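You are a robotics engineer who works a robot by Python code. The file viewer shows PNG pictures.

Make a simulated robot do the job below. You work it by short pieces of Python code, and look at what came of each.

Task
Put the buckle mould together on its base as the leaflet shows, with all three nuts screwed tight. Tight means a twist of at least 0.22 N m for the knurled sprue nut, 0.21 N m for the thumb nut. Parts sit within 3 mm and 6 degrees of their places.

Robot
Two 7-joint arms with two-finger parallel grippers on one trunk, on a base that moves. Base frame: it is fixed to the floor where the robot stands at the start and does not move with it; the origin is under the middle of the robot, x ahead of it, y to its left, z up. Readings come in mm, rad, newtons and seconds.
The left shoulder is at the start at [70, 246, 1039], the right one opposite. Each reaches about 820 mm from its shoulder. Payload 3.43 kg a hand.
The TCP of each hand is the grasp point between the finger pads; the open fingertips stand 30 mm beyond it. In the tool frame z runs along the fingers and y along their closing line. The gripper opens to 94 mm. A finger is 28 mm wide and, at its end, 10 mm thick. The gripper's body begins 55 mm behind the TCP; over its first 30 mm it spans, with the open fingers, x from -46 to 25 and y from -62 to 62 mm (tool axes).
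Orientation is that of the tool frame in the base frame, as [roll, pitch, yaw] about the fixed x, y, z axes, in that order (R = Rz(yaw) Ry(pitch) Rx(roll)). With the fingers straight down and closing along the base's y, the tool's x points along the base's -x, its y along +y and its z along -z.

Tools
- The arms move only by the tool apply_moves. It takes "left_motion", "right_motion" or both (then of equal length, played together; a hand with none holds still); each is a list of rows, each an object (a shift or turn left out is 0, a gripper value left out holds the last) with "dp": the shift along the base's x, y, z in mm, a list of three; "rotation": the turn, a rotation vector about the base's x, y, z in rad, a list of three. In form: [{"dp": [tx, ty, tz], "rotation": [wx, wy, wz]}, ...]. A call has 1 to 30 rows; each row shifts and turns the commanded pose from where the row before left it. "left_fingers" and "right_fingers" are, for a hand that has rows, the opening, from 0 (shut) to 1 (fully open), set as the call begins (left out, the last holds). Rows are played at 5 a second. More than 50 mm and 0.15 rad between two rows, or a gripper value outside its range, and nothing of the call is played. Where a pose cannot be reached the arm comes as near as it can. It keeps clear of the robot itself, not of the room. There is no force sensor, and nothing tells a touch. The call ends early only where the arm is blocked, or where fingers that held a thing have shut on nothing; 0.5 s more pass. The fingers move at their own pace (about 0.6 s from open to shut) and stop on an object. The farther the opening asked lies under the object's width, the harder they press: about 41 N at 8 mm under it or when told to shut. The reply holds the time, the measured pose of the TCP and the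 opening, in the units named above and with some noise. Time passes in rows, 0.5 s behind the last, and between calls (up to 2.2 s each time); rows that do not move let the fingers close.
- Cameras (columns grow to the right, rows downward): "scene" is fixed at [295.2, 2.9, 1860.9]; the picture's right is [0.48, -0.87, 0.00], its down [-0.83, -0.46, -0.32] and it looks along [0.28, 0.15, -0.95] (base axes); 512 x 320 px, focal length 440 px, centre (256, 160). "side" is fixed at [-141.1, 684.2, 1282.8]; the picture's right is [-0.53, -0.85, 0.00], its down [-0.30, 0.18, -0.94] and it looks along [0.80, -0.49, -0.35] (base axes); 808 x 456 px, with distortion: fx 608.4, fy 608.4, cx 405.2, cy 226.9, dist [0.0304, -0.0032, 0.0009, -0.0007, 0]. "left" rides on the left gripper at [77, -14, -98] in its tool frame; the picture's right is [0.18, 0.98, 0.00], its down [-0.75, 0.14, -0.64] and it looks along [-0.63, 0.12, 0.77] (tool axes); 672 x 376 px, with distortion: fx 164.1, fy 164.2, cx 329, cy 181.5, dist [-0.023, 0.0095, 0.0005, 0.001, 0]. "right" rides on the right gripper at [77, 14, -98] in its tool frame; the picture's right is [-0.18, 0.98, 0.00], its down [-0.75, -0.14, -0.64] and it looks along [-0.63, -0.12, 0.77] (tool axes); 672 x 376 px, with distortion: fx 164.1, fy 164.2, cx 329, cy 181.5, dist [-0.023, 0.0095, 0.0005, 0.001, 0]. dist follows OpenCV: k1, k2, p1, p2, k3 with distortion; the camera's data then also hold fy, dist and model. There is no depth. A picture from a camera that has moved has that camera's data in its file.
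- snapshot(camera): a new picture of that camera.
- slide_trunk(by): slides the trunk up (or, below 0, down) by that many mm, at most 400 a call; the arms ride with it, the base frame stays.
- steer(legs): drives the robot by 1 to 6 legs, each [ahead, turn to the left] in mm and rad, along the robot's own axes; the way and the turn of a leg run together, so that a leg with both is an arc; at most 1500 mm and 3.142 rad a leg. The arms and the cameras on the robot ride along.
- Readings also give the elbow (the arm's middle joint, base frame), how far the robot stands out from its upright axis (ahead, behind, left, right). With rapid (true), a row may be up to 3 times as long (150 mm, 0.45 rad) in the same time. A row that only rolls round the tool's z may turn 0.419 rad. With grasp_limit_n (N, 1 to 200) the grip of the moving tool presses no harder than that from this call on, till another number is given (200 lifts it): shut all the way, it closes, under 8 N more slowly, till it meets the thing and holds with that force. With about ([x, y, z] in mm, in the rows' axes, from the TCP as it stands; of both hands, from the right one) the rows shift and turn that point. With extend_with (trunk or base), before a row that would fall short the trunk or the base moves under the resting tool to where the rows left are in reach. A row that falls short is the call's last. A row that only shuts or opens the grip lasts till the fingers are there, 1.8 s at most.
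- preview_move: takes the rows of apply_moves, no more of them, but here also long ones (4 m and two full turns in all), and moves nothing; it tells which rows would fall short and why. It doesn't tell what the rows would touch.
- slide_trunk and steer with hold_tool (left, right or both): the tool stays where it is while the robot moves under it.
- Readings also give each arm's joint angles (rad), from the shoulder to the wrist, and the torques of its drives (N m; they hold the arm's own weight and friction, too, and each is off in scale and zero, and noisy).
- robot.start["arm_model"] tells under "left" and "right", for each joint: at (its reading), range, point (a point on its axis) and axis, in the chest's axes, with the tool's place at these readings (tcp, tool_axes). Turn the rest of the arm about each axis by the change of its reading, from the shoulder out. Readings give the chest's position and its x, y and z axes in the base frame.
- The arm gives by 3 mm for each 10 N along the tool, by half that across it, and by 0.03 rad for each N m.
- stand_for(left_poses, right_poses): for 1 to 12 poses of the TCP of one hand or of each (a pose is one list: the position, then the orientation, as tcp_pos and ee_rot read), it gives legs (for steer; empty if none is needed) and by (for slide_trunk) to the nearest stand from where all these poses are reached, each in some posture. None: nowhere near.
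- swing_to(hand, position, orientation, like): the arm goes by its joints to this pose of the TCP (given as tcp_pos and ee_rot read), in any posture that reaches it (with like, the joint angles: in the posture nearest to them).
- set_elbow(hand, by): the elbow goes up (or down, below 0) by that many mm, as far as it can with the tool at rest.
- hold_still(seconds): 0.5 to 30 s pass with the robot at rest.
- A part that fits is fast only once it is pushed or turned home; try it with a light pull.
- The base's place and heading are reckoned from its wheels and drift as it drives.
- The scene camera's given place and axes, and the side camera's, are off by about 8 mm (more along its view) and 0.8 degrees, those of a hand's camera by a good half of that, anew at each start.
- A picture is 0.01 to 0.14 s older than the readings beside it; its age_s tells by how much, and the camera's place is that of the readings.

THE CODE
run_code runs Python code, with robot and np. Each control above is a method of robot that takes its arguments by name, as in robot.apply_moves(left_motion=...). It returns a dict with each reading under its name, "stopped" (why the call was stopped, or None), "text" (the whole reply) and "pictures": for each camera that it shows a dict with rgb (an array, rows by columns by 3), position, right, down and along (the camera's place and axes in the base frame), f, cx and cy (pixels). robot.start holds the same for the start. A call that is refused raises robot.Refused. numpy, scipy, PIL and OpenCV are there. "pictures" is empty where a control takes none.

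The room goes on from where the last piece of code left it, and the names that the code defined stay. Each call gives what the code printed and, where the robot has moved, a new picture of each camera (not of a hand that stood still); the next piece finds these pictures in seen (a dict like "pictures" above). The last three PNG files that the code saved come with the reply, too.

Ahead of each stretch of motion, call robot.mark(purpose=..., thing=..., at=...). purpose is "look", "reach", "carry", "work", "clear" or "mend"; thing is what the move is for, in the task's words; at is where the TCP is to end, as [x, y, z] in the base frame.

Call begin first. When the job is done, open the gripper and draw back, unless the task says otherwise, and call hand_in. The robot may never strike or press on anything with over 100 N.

Request:
begin()

```text
The code runs in /workdir/runs/start0.
time_s: 0.0
left_tcp_pos: [476.3, 341.9, 1120.6]
left_ee_rot: [3.141, 0.002, 3.141]
left_width: 93.9
left_joint angles: [2.958, 0.03, -0.239, 1.497, 0.559, -1.758, 0.302]
left_joint torques: [10.16, -3.45, 0.45, -8.82, -0.01, 0.07, 0.16]
left_elbow: [150.7, 262.7, 1316.7]
right_tcp_pos: [354.2, -58.8, 1110.8]
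right_ee_rot: [3.14, 0.002, 3.138]
right_width: 94.2
right_joint angles: [2.552, 0.52, 1.318, 1.827, 1.775, 2.009, -2.581]
right_joint torques: [11.53, 1.31, 6.29, -7.58, 0.13, 0.06, 0.07]
right_elbow: [223.6, -363.5, 1255.0]
trunk travel left (down, up): [-619.0, 221.0]
robot x, y, heading: [1.5, -0.9, 0.006]
stands out: [528.0, 272.0, 404.0, 432.0]
chest position: [1.0, -1.2, 1037.8]
chest axes: [[1.0, 0.0, -0.0001], [0.0, 1.0, 0.0], [0.0001, 0.0, 1.0]]
at 0 s; pictures: scene, right, left, side
```

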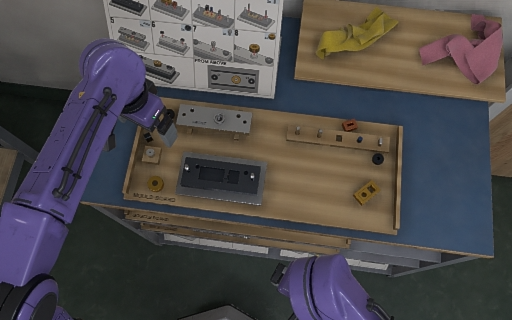

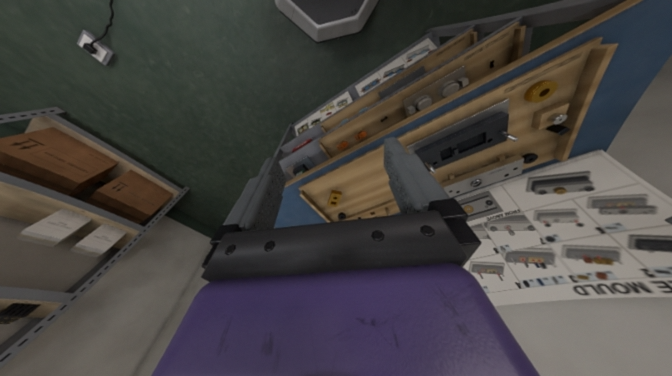

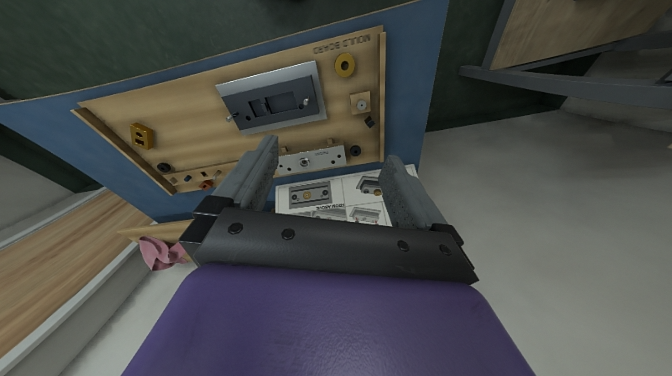

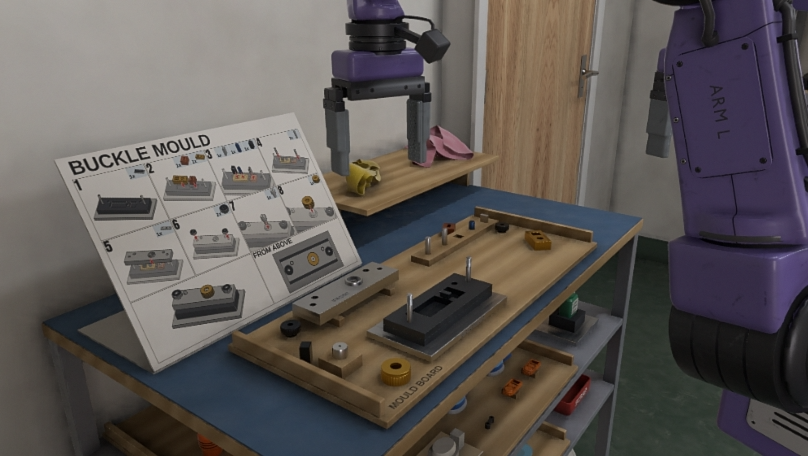

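```python
from PIL import Image
import cv2, os
print(os.getcwd())
S=robot.start
print(S.keys())
for k,v in S['pictures'].items():
    print(k,{a:(b if a!='rgb' else b.shape) for a,b in v.items()})
print(S['arm_model'])
def crop(p,box,s,name):
    im=Image.fromarray(p['rgb'] if isinstance(p,dict) else p).crop(box)
    im=im.resize((int(im.width*s),int(im.height*s)),Image.LANCZOS); im.save(name)
crop(S['pictures']['side'],(40,100,380,380),4,'a.png')
crop(S['pictures']['side'],(220,190,620,440),3.5,'b.png')
crop(S['pictures']['scene'],(90,0,420,240),4,'c.png')
```

```text
/workdir/runs/start0
dict_keys(['stopped', 'text', 'time_s', 'left_tcp_pos', 'left_ee_rot', 'left_width', 'left_joint angles', 'left_joint torques', 'left_elbow', 'right_tcp_pos', 'right_ee_rot', 'right_width', 'right_joint angles', 'right_joint torques', 'right_elbow', 'trunk travel left (down, up)', 'robot x, y, heading', 'stands out', 'chest position', 'chest axes', 'pictures', 'arm_model'])
scene {'position': array([ 295.2,    2.9, 1860.9]), 'right': array([ 0.4843, -0.8749,  0.    ]), 'down': array([-0.8292, -0.4589, -0.3191]), 'along': array([ 0.2792,  0.1545, -0.9477]), 'f': 439.6, 'cx': 256.0, 'cy': 160.0, 'age_s': 0.048, 'rgb': (320, 512, 3)}
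right {'position': array([ 277.8,  -43.8, 1209. ]), 'right': array([1.838e-01, 9.829e-01, 1.000e-04]), 'down': array([ 0.7525, -0.1409,  0.6434]), 'along': array([ 0.6325, -0.1182, -0.7655]), 'f': 164.1, 'cx': 329.0, 'cy': 181.5, 'fy': 164.2, 'dist': array([-0.023 ,  0.0095,  0.0005,  0.001 ,  0.    ]), 'model': 'radial', 'age_s': 0.039, 'rgb': (376, 672, 3)}
left {'position': array([ 400. ,  325.7, 1219.8]), 'right': array([-1.855e-01,  9.826e-01,  8.000e-04]), 'down': array([0.7535, 0.1417, 0.6419]), 'along': array([ 0.6307,  0.1196, -0.7668]), 'f': 164.1, 'cx': 329.0, 'cy': 181.5, 'fy': 164.2, 'dist': array([-0.023 ,  0.0095,  0.0005,  0.001 ,  0.    ]), 'model': 'radial', 'age_s': 0.033, 'rgb': (376, 672, 3)}
side {'position': array([-141.1,  684.2, 1282.8]), 'right': array([-0.5251, -0.8511,  0.    ]), 'down': array([-0.2993,  0.1846, -0.9361]), 'along': array([ 0.7967, -0.4915, -0.3516]), 'f': 608.4, 'cx': 405.2, 'cy': 226.9, 'fy': 608.4, 'dist': array([ 0.0304, -0.0032,  0.0009, -0.0007,  0.    ]), 'model': 'radial', 'age_s': 0.062, 'rgb': (456, 808, 3)}
{'left': {'at': [2.95868, 0.02985, -0.23824, 1.49697, 0.55781, -1.75772, 0.30177], 'range': [[-1.15192, 2.96706], [-0.40143, 2.56563], [-2.56563, 2.56563], [0.03491, 2.51327], [-2.86234, 2.86234], [-2.86234, 2.86234], [-3.00197, 3.00197]], 'point': [[69.9, 177.0, 0.1], [69.9, 246.2, 0.1], [85.7, 248.8, 85.5], [150.8, 261.8, 279.2], [257.4, 287.6, 296.9], [476.9, 341.6, 271.7], [476.9, 341.6, 216.7]], 'axis': [[0.0, -1.0, 0.0], [-0.9833, 0.0, 0.1819], [-0.1818, -0.0297, -0.9829], [-0.2374, 0.9713, 0.0145], [-0.9651, -0.2375, 0.1106], [-0.2575, -0.8268, 0.5002], [-0.0002, 0.0001, 1.0]], 'slides': [False, False, False, False, False, False, False], 'tcp': [476.9, 341.6, 81.7], 'tool_axes': [[-1.0, 0.0, -0.0002], [0.0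, 1.0, -0.0001], [0.0002, -0.0001, -1.0]]}, 'right': {'at': [2.55202, 0.51958, 1.3186, 1.82736, 1.77517, 2.00957, -2.58047], 'range': [[-1.15192, 2.96706], [-0.40143, 2.56563], [-2.56563, 2.56563], [0.03491, 2.51327], [-2.86234, 2.86234], [-2.86234, 2.86234], [-3.00197, 3.00197]], 'point': [[69.9, -177.1, 0.1], [69.9, -246.3, 0.1], [111.8, -289.5, 62.7], [223.7, -365.2, 216.7], [277.2, -272.6, 246.8], [353.7, -59.0, 262.5], [353.8, -59.0, 207.5]], 'axis': [[0.0, -1.0, 0.0], [0.8312, 0.0, -0.556], [0.4826, -0.4965, 0.7215], [-0.736, 0.2166, 0.6414], [0.3367, 0.939, 0.0693], [-0.4589, 0.7341, -0.5005], [0.0013, 0.0004, -1.0]], 'slides': [False, False, False, False, False, False, False], 'tcp': [354.0, -58.9, 72.5], 'tool_axes': [[-1.0, 0.0016, -0.0014], [0.0016, 1.0, 0.0004], [0.0013, 0.0004, -1.0]]}}
at 0 s; pictures: a.png, b.png, c.png
```

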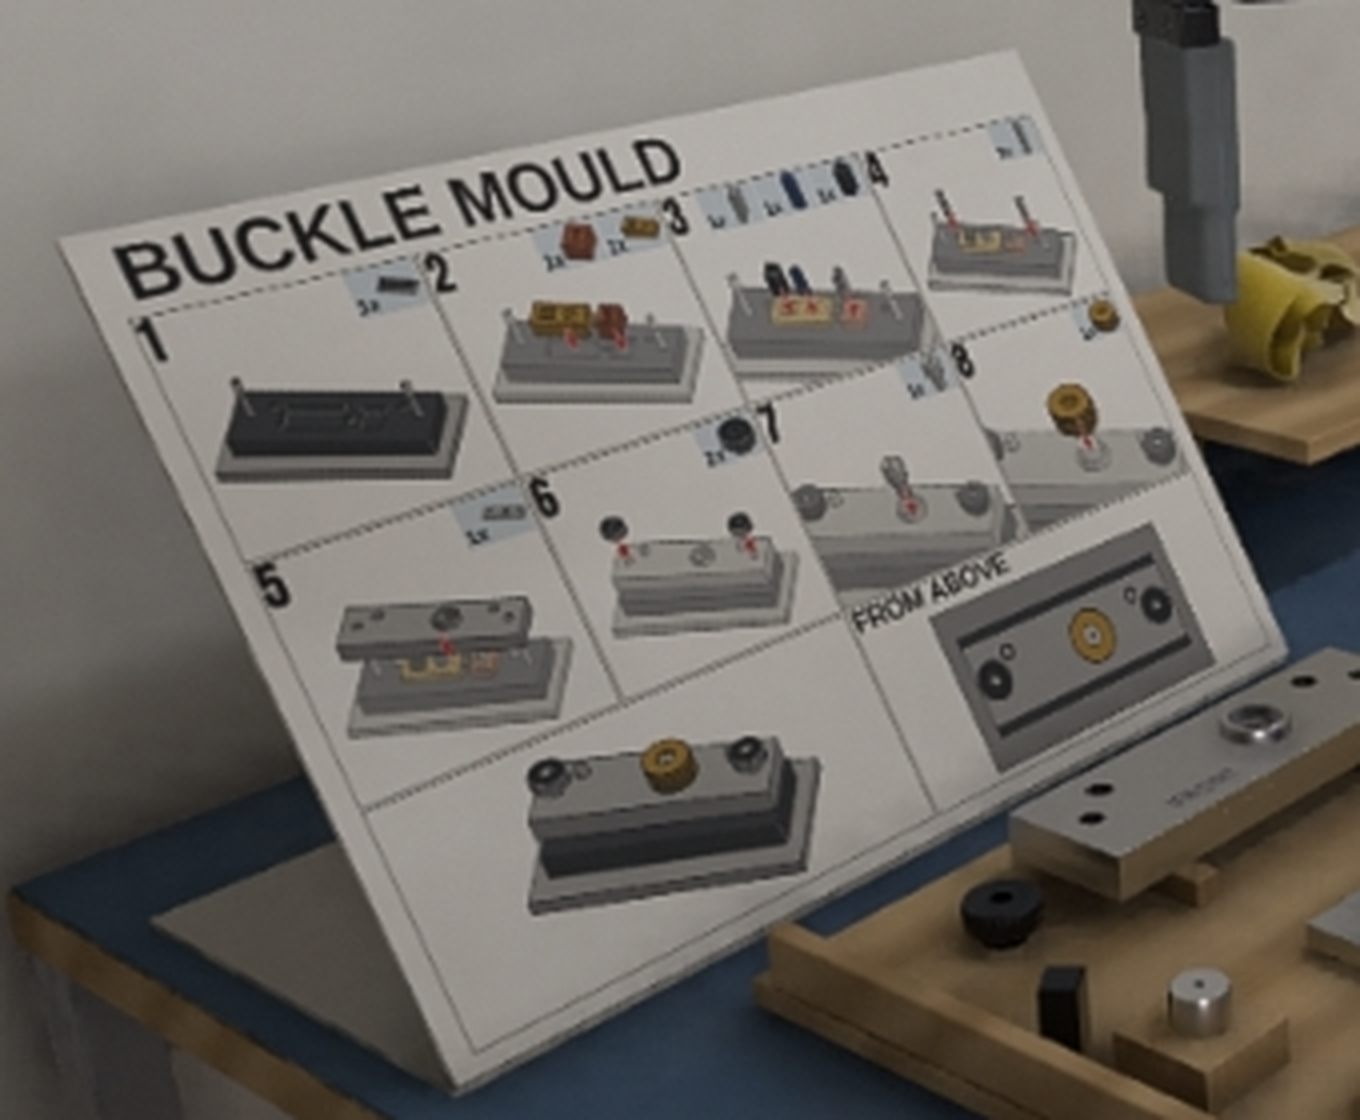

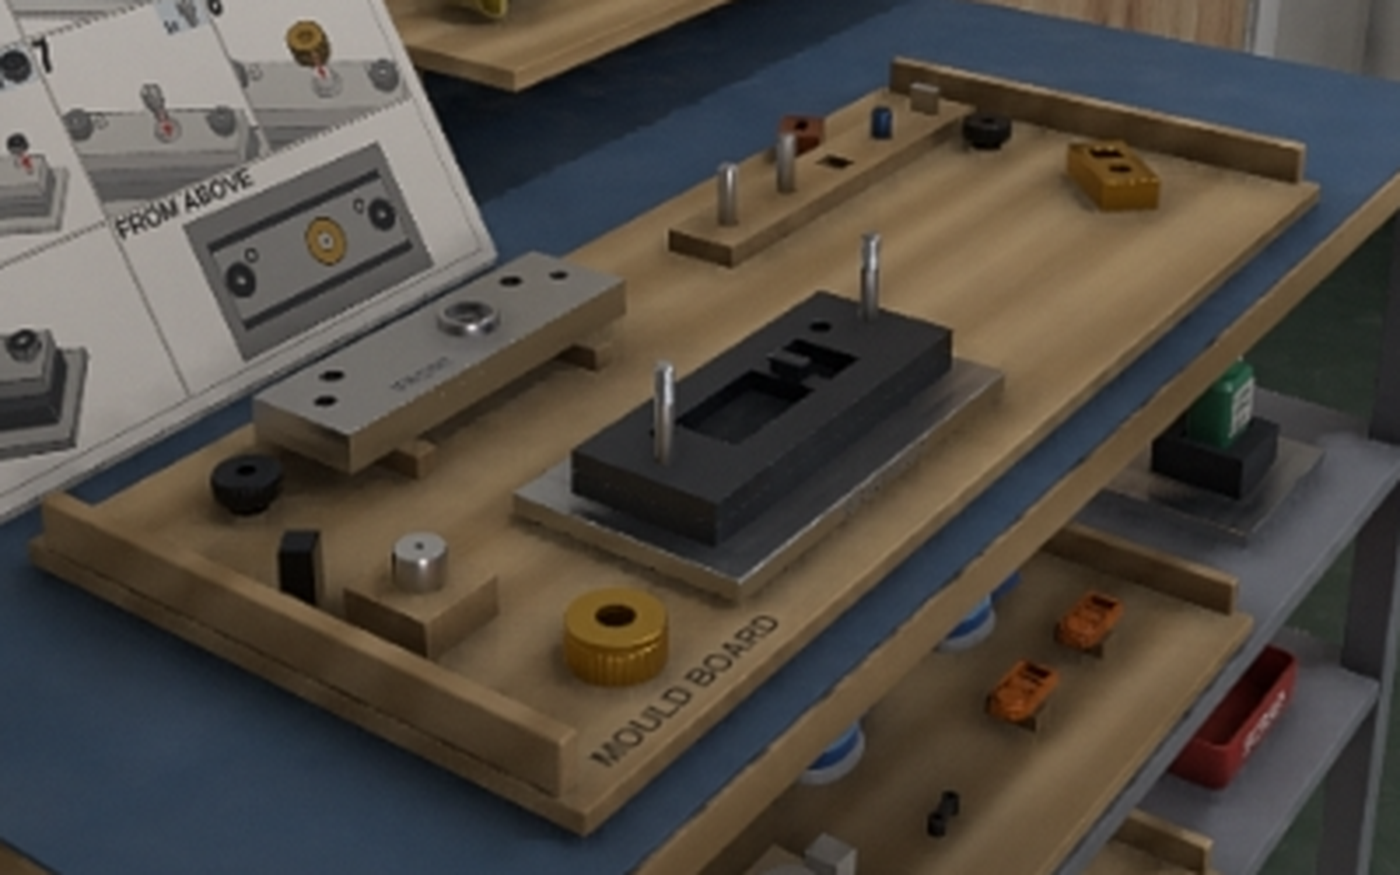

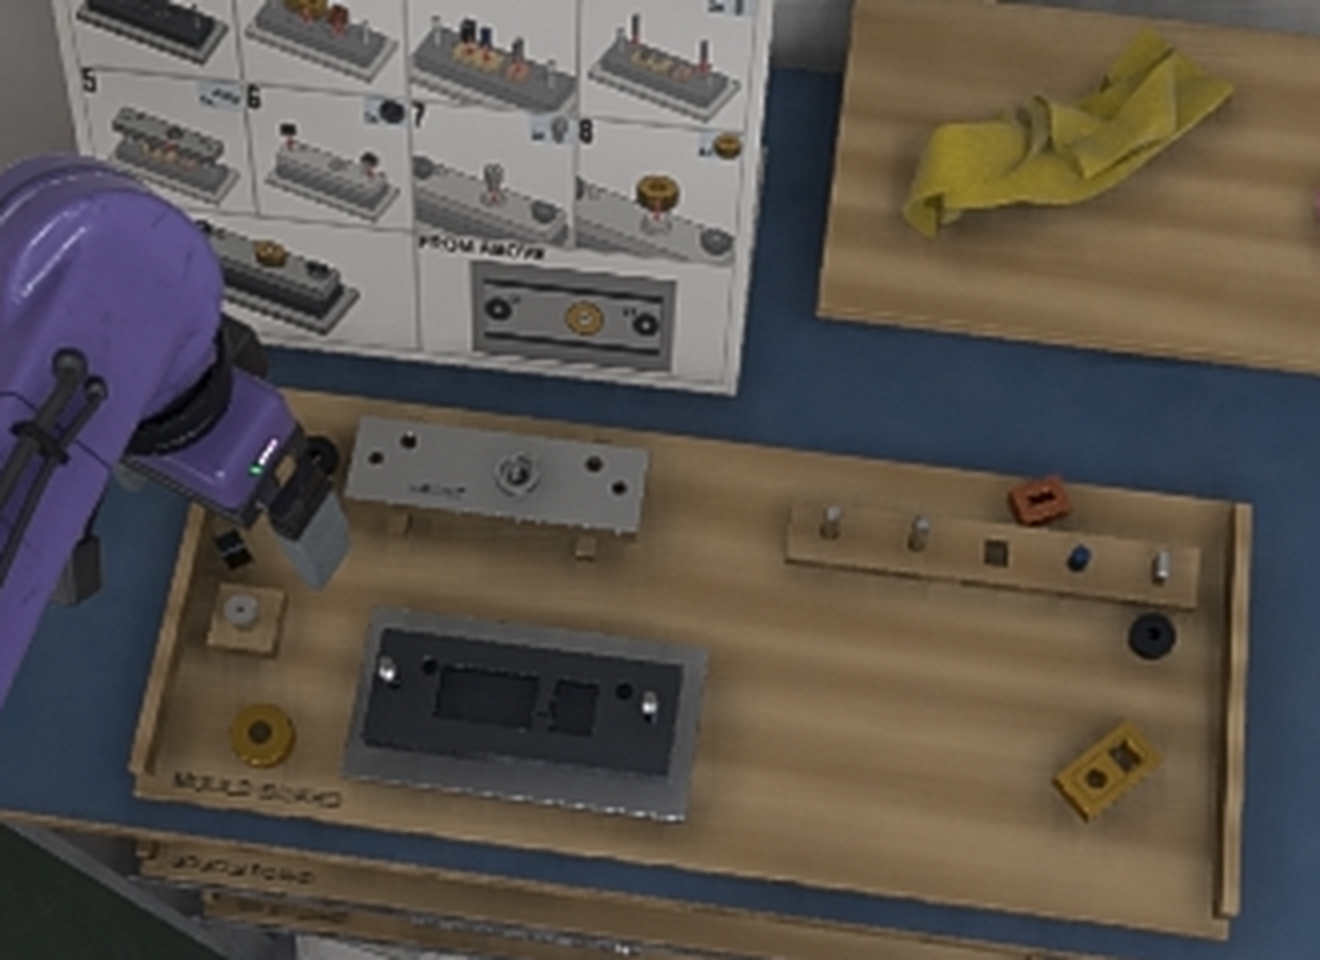

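```python
import time
def snap(cam,n=1):
    acc=None
    for i in range(n):
        r=robot.snapshot(camera=cam)
        p=r['pictures'][cam]
        a=p['rgb'].astype(np.float32)
        acc=a if acc is None else acc+a
    p=dict(p); p['f32']=acc/n; p['rgb']=np.clip(acc/n+0.5,0,255).astype(np.uint8)
    p['reply']={k:v for k,v in r.items() if k!='pictures'}
    return p
t=time.time()
P0={c:snap(c,8) for c in ['scene','side','left','right']}
print(time.time()-t)
print(P0['side']['reply'])
def crop(p,box,s,name,gain=1.0,gamma=1.0):
    a=p['rgb'] if isinstance(p,dict) else p
    if isinstance(p,dict) and 'f32' in p: a=p['f32']
    a=a[box[1]:box[3],box[0]:box[2]].astype(np.float32)
    a=cv2.resize(a,None,fx=s,fy=s,interpolation=cv2.INTER_CUBIC)
    a=255*np.clip(a*gain/255,0,1)**gamma
    Image.fromarray(a.astype(np.uint8)).save(name)
crop(P0['side'],(140,120,320,210),8,'a.png',1.4)
crop(P0['right'],(460,160,672,310),6,'b.png',1.4)
crop(P0['left'],(110,30,400,230),5,'c.png',1.2,0.8)
```

```text
16.488235235214233
{'stopped': None, 'text': 'taken', 'taken': ''}
at 0 s; pictures: a.png, b.png, c.png
```

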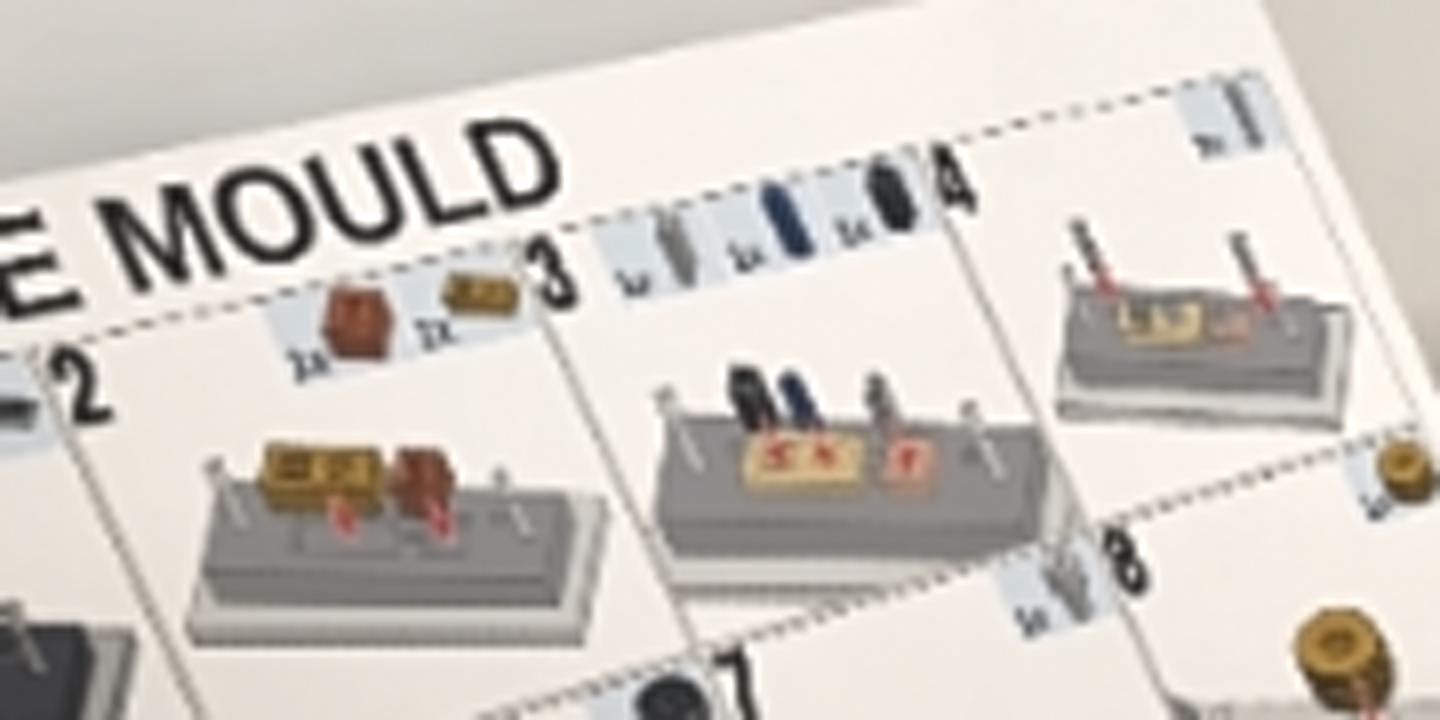

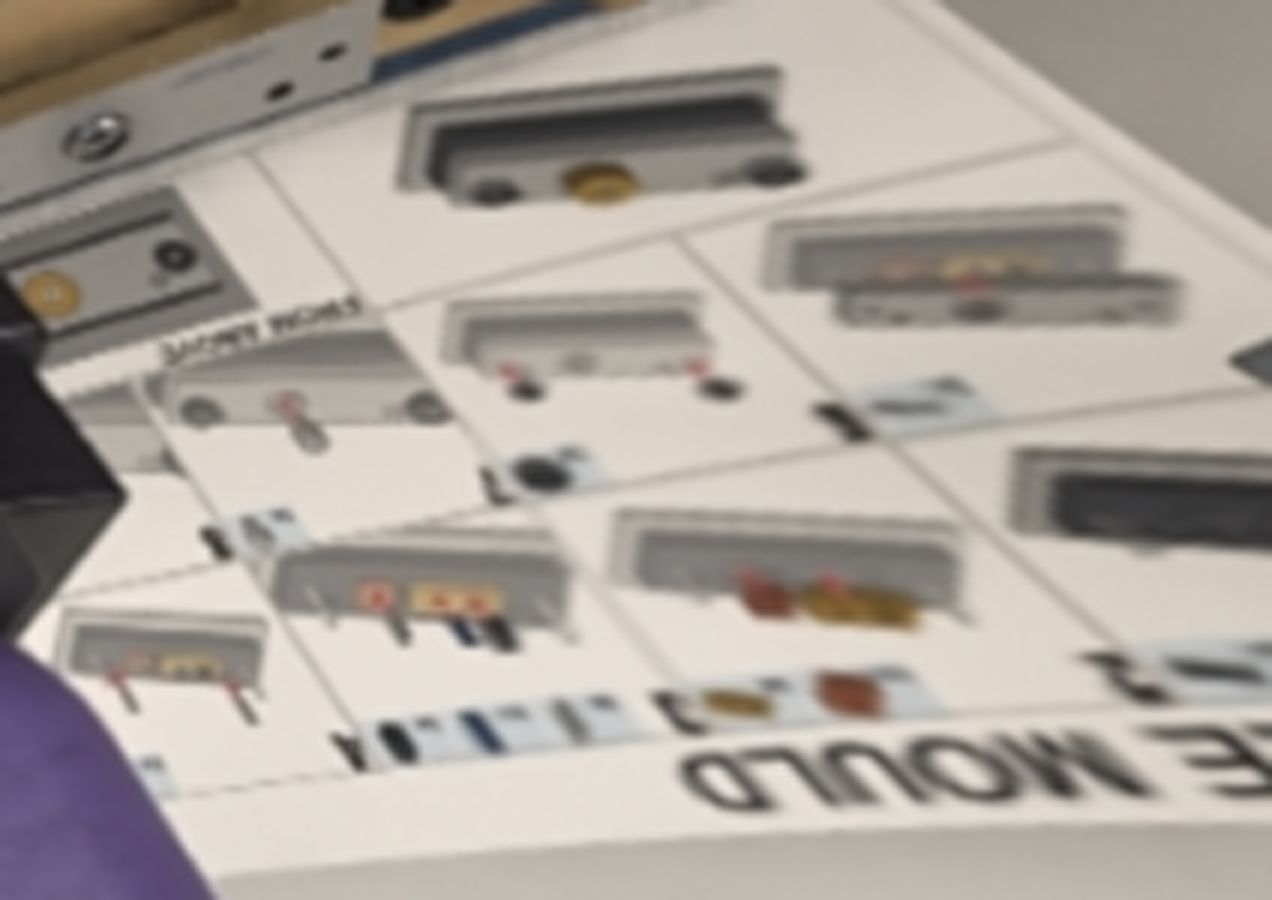

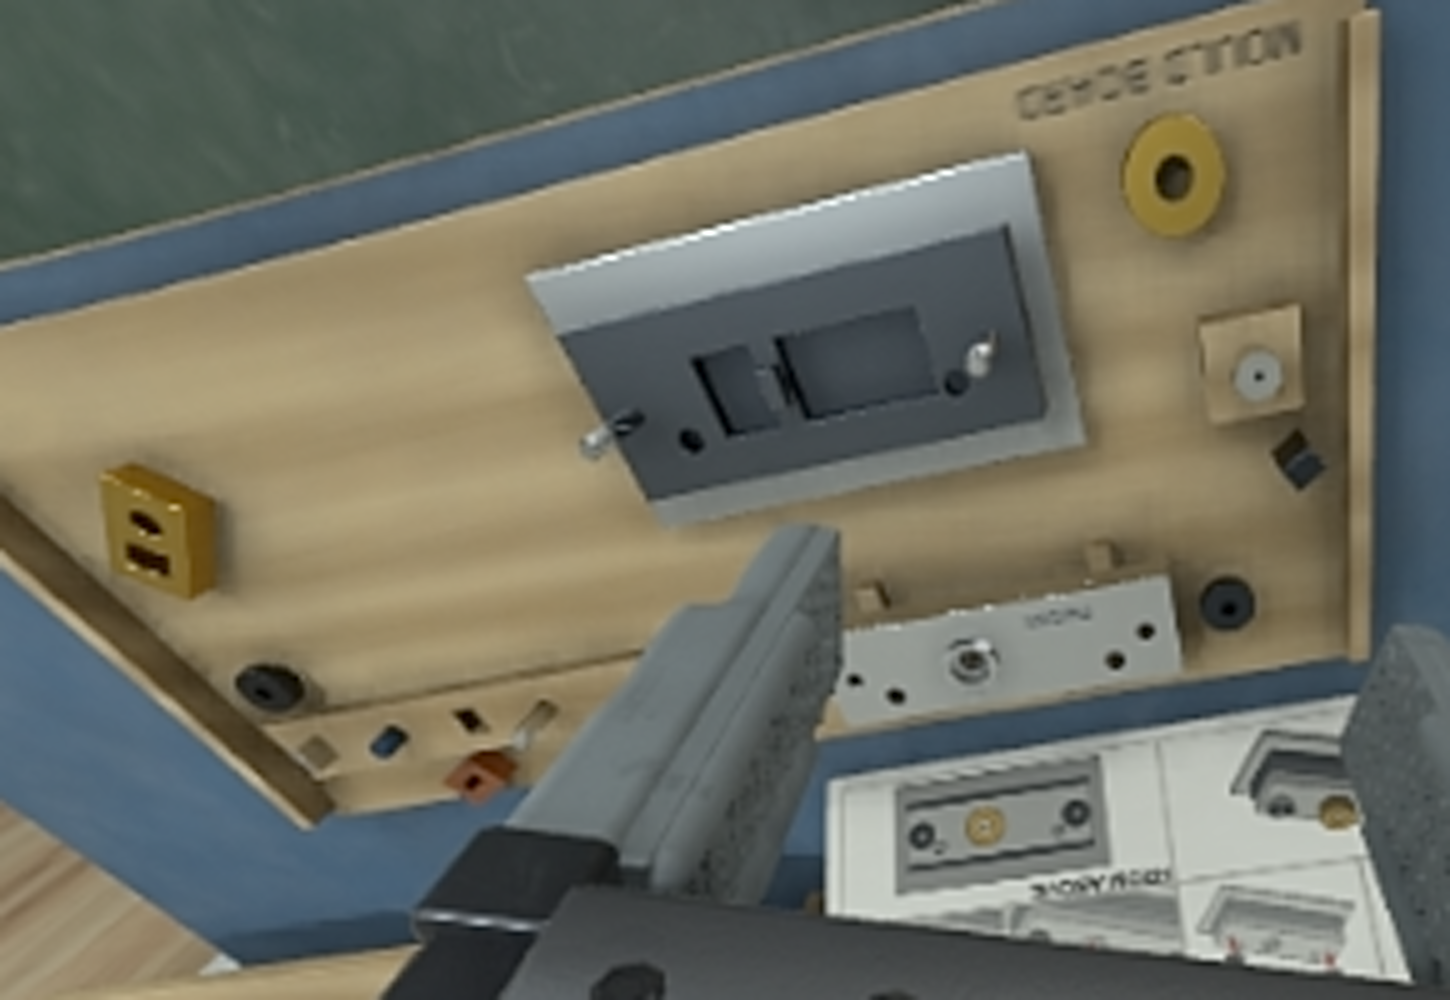

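```python
from PIL import ImageDraw
def view(p,box,s,name,gain=1.0,gamma=1.0,grid=10,lines=None,pts=None,ret=False):
    a=p['f32'] if 'f32' in p else p['rgb']
    H,W=a.shape[:2]
    box=[int(max(0,box[0])),int(max(0,box[1])),int(min(W,box[2])),int(min(H,box[3]))]
    a=a[box[1]:box[3],box[0]:box[2]].astype(np.float32)
    a=cv2.resize(a,None,fx=s,fy=s,interpolation=cv2.INTER_CUBIC)
    a=255*np.clip(a*gain/255,0,1)**gamma
    im=Image.fromarray(a.astype(np.uint8)); d=ImageDraw.Draw(im)
    f=lambda u,v:((u-box[0]+0.5)*s-0.5,(v-box[1]+0.5)*s-0.5)
    if grid:
        for u in range((box[0]//grid+1)*grid,box[2],grid):
            x,_=f(u,0); d.line([(x,0),(x,8)],fill=(255,255,0)); d.text((x+2,8),str(u),fill=(255,255,0))
            for v in range((box[1]//grid+1)*grid,box[3],grid):
                _,y=f(0,v); d.point([(x,y),(x+1,y),(x-1,y),(x,y+1),(x,y-1)],fill=(0,255,255))
        for v in range((box[1]//grid+1)*grid,box[3],grid):
            _,y=f(0,v); d.line([(0,y),(8,y)],fill=(255,255,0)); d.text((10,y-5),str(v),fill=(255,255,0))
    if lines is not None:
        for L in lines:
            col=(255,0,0)
            if isinstance(L,tuple): L,col=L
            d.line([f(*q) for q in L],fill=col,width=1)
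    if pts is not None:
        for q in pts:
            x,y=f(*q[:2]); d.ellipse([x-2,y-2,x+2,y+2],outline=(0,255,0))
    if ret: return im
    im.save(name)
view(P0['side'],(355,245,520,370),9,'a.png',1.5,0.65)
view(P0['scene'],(165,95,280,215),10,'b.png',1.5,0.65)
view(P0['left'],(205,50,340,145),11,'c.png',1.3,0.7)
```

```text
at 0 s; pictures: a.png, b.png, c.png
```

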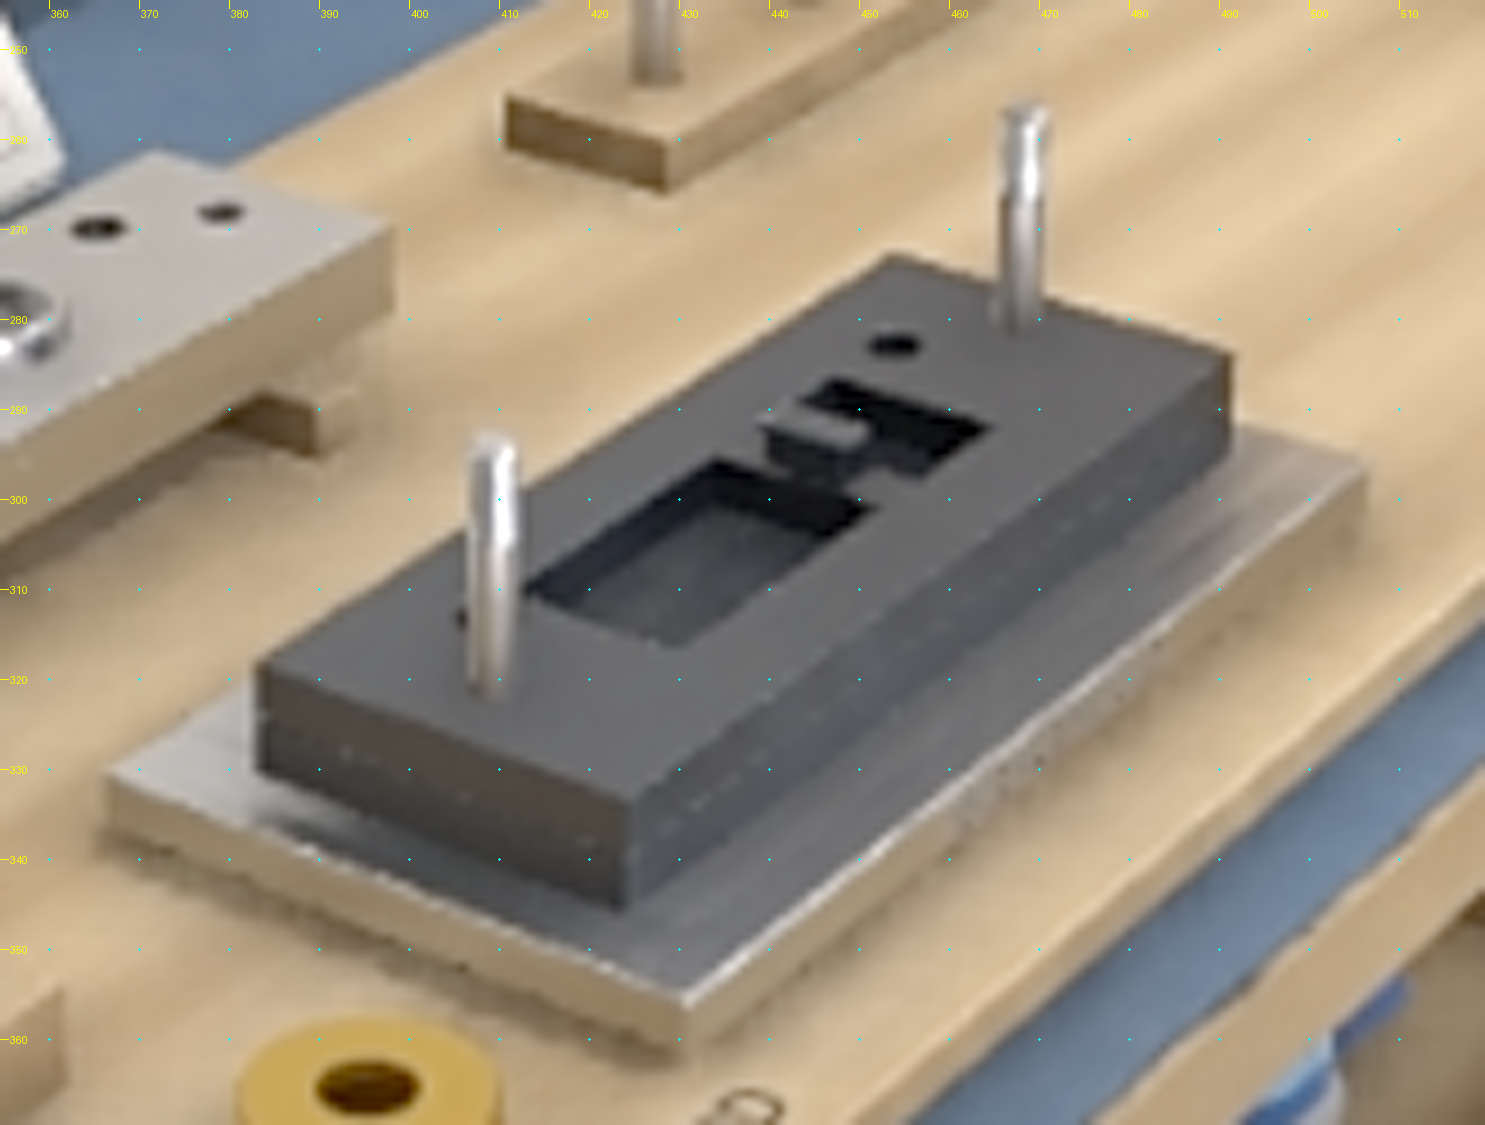

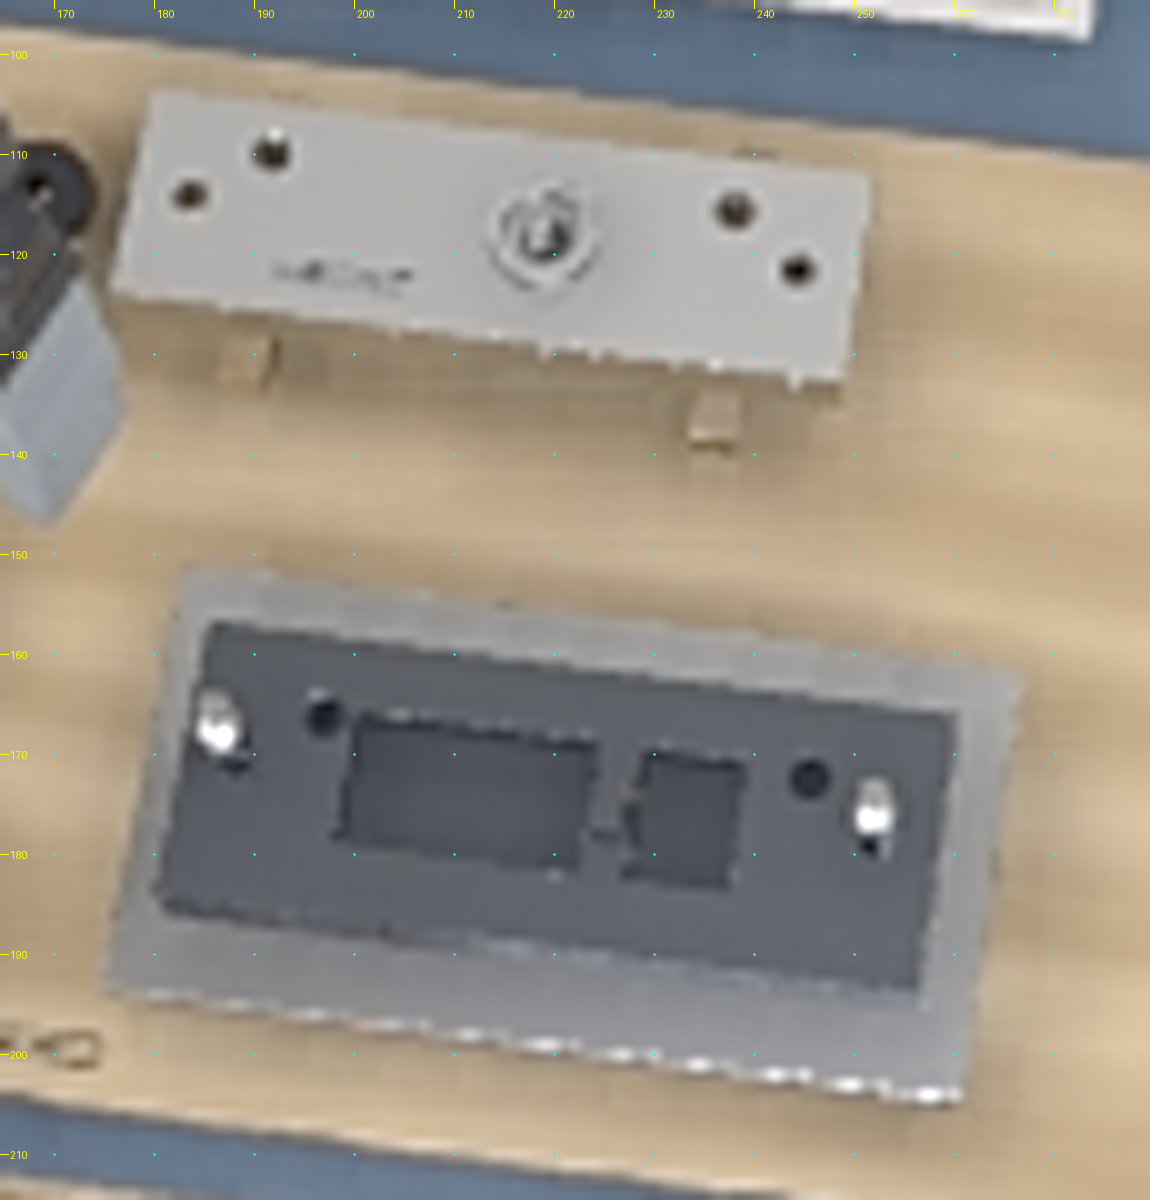

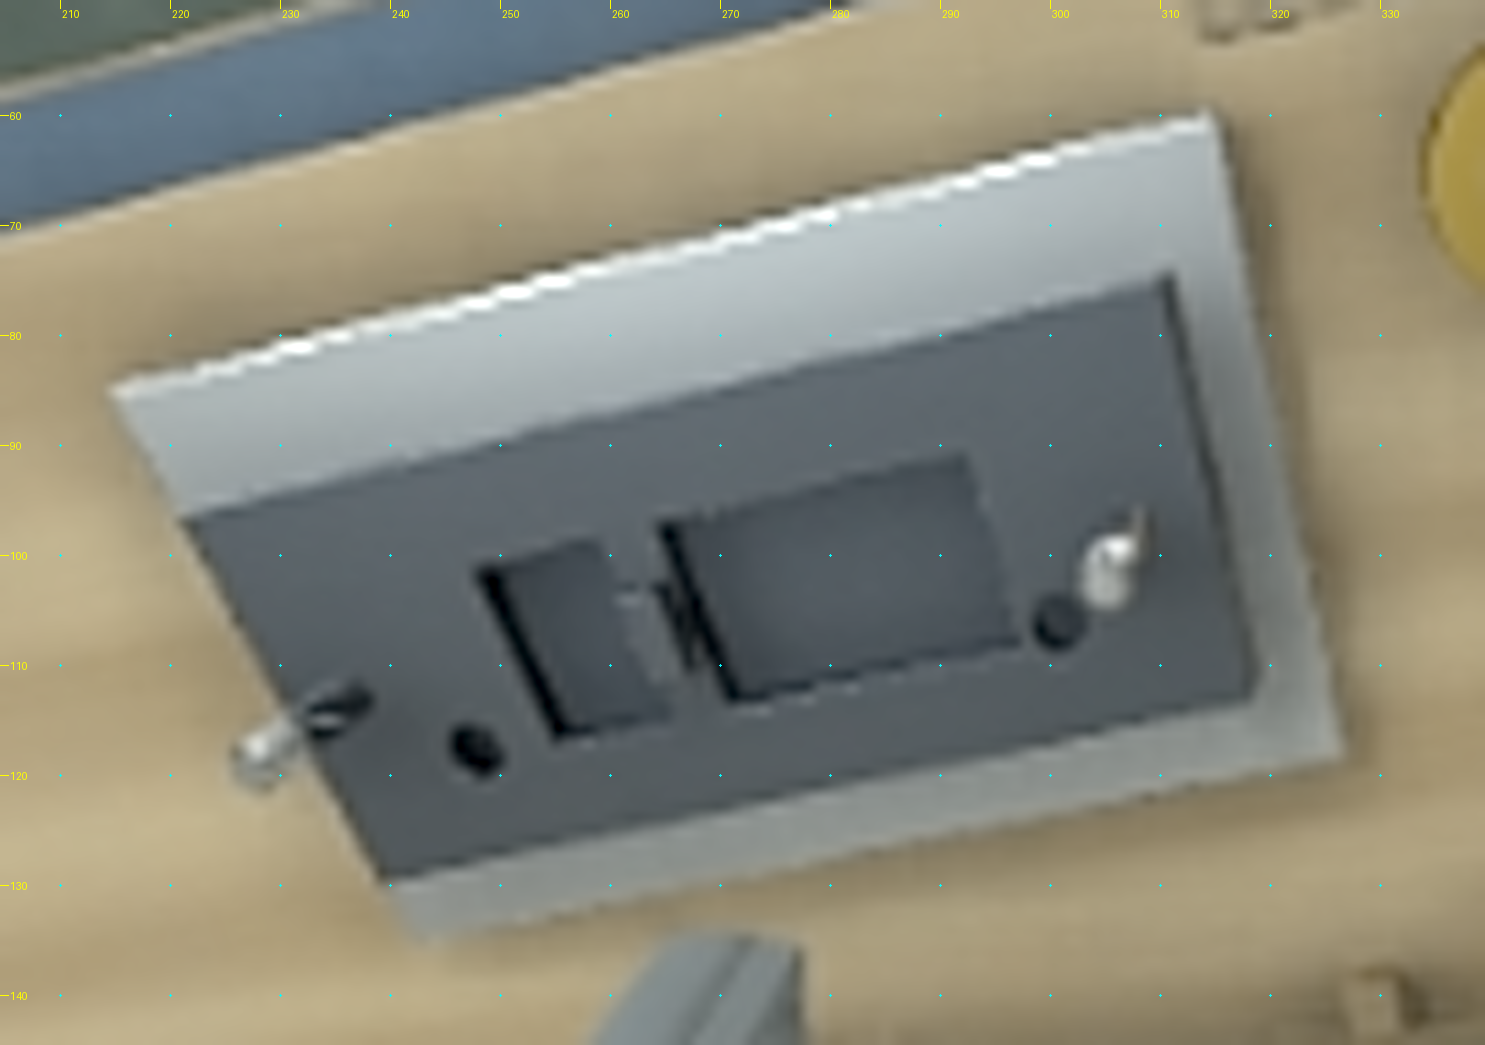

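```python
view(P0['side'],(405,200,605,275),8,'a.png',1.5,0.75)
view(P0['scene'],(278,110,412,240),10,'b.png',1.5,0.75)
view(P0['left'],(60,90,240,205),8,'c.png',1.3,0.8)
```

```text
at 0 s; pictures: a.png, b.png, c.png
```

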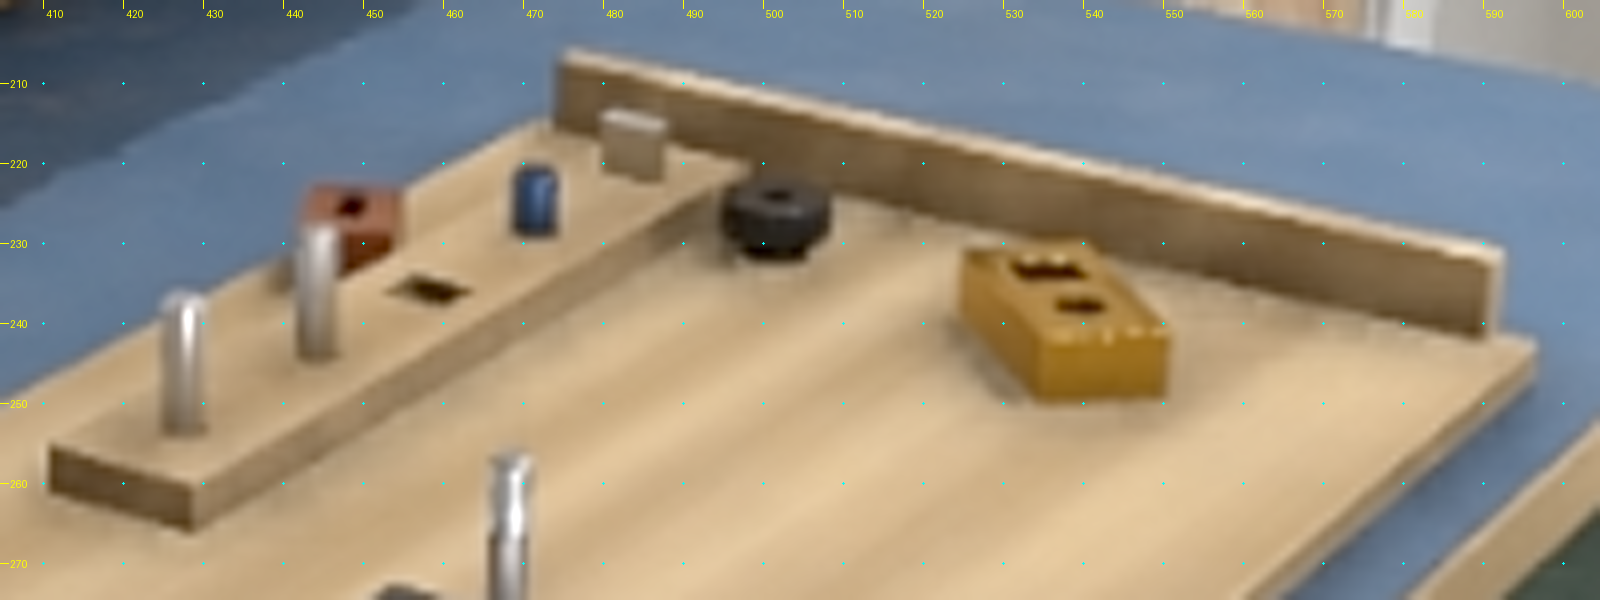

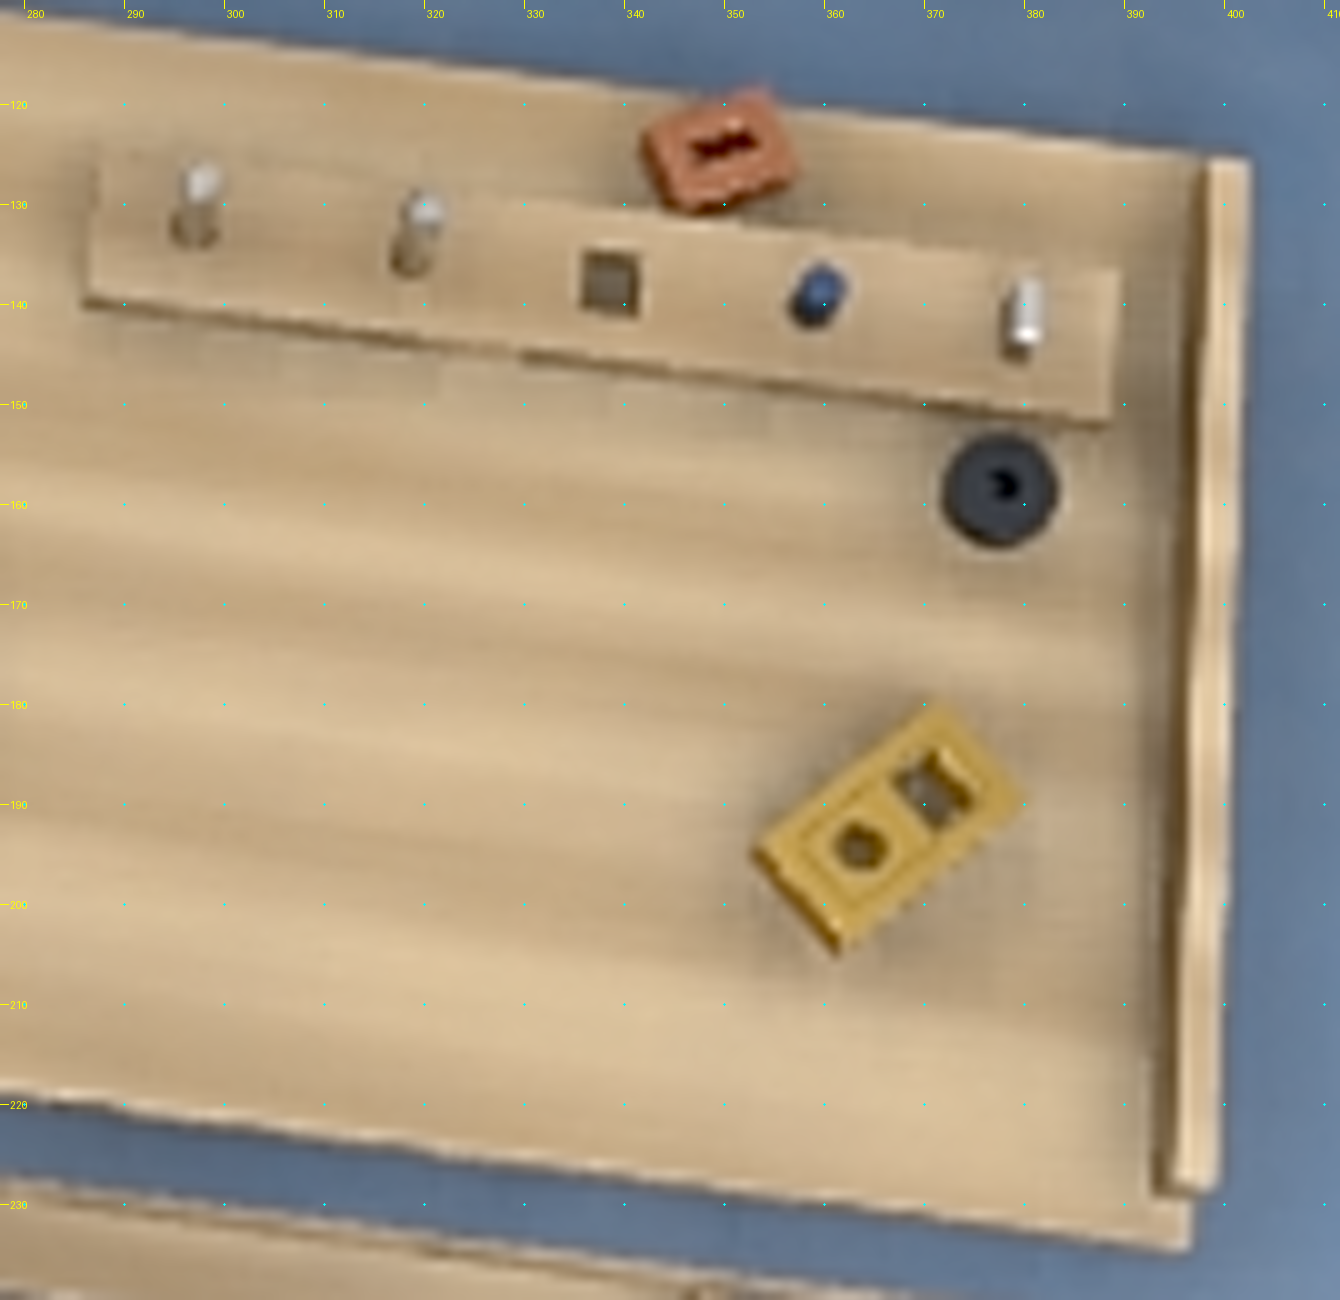

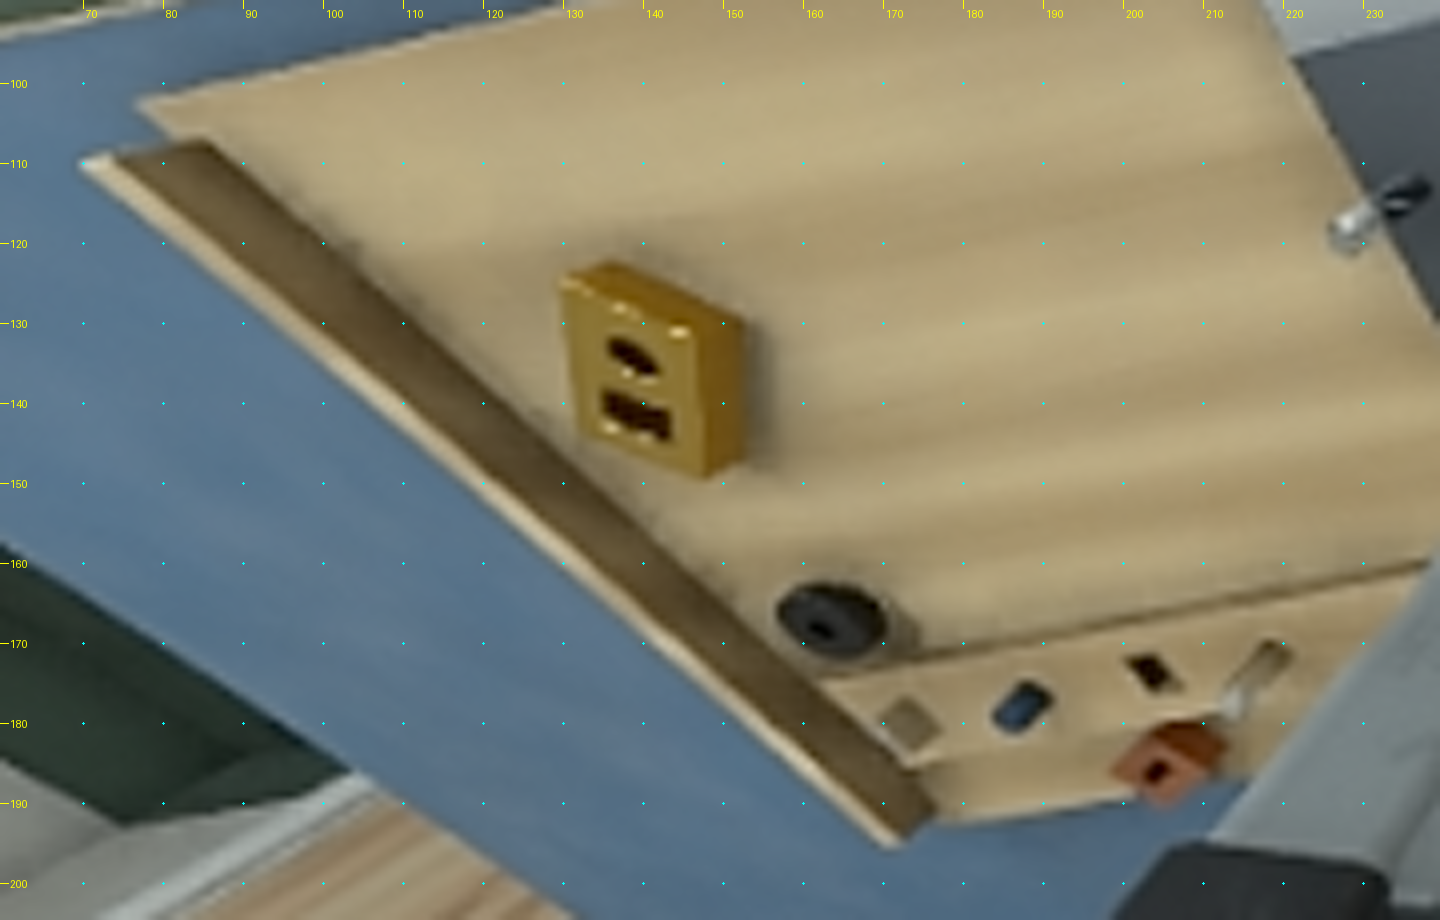

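```python
view(P0['side'],(222,255,422,435),7,'a.png',1.5,0.75)
view(P0['scene'],(115,95,200,210),11,'b.png',1.5,0.75)
view(P0['left'],(270,15,400,185),8,'c.png',1.3,0.8)
```

```text
at 0 s; pictures: a.png, b.png, c.png
```

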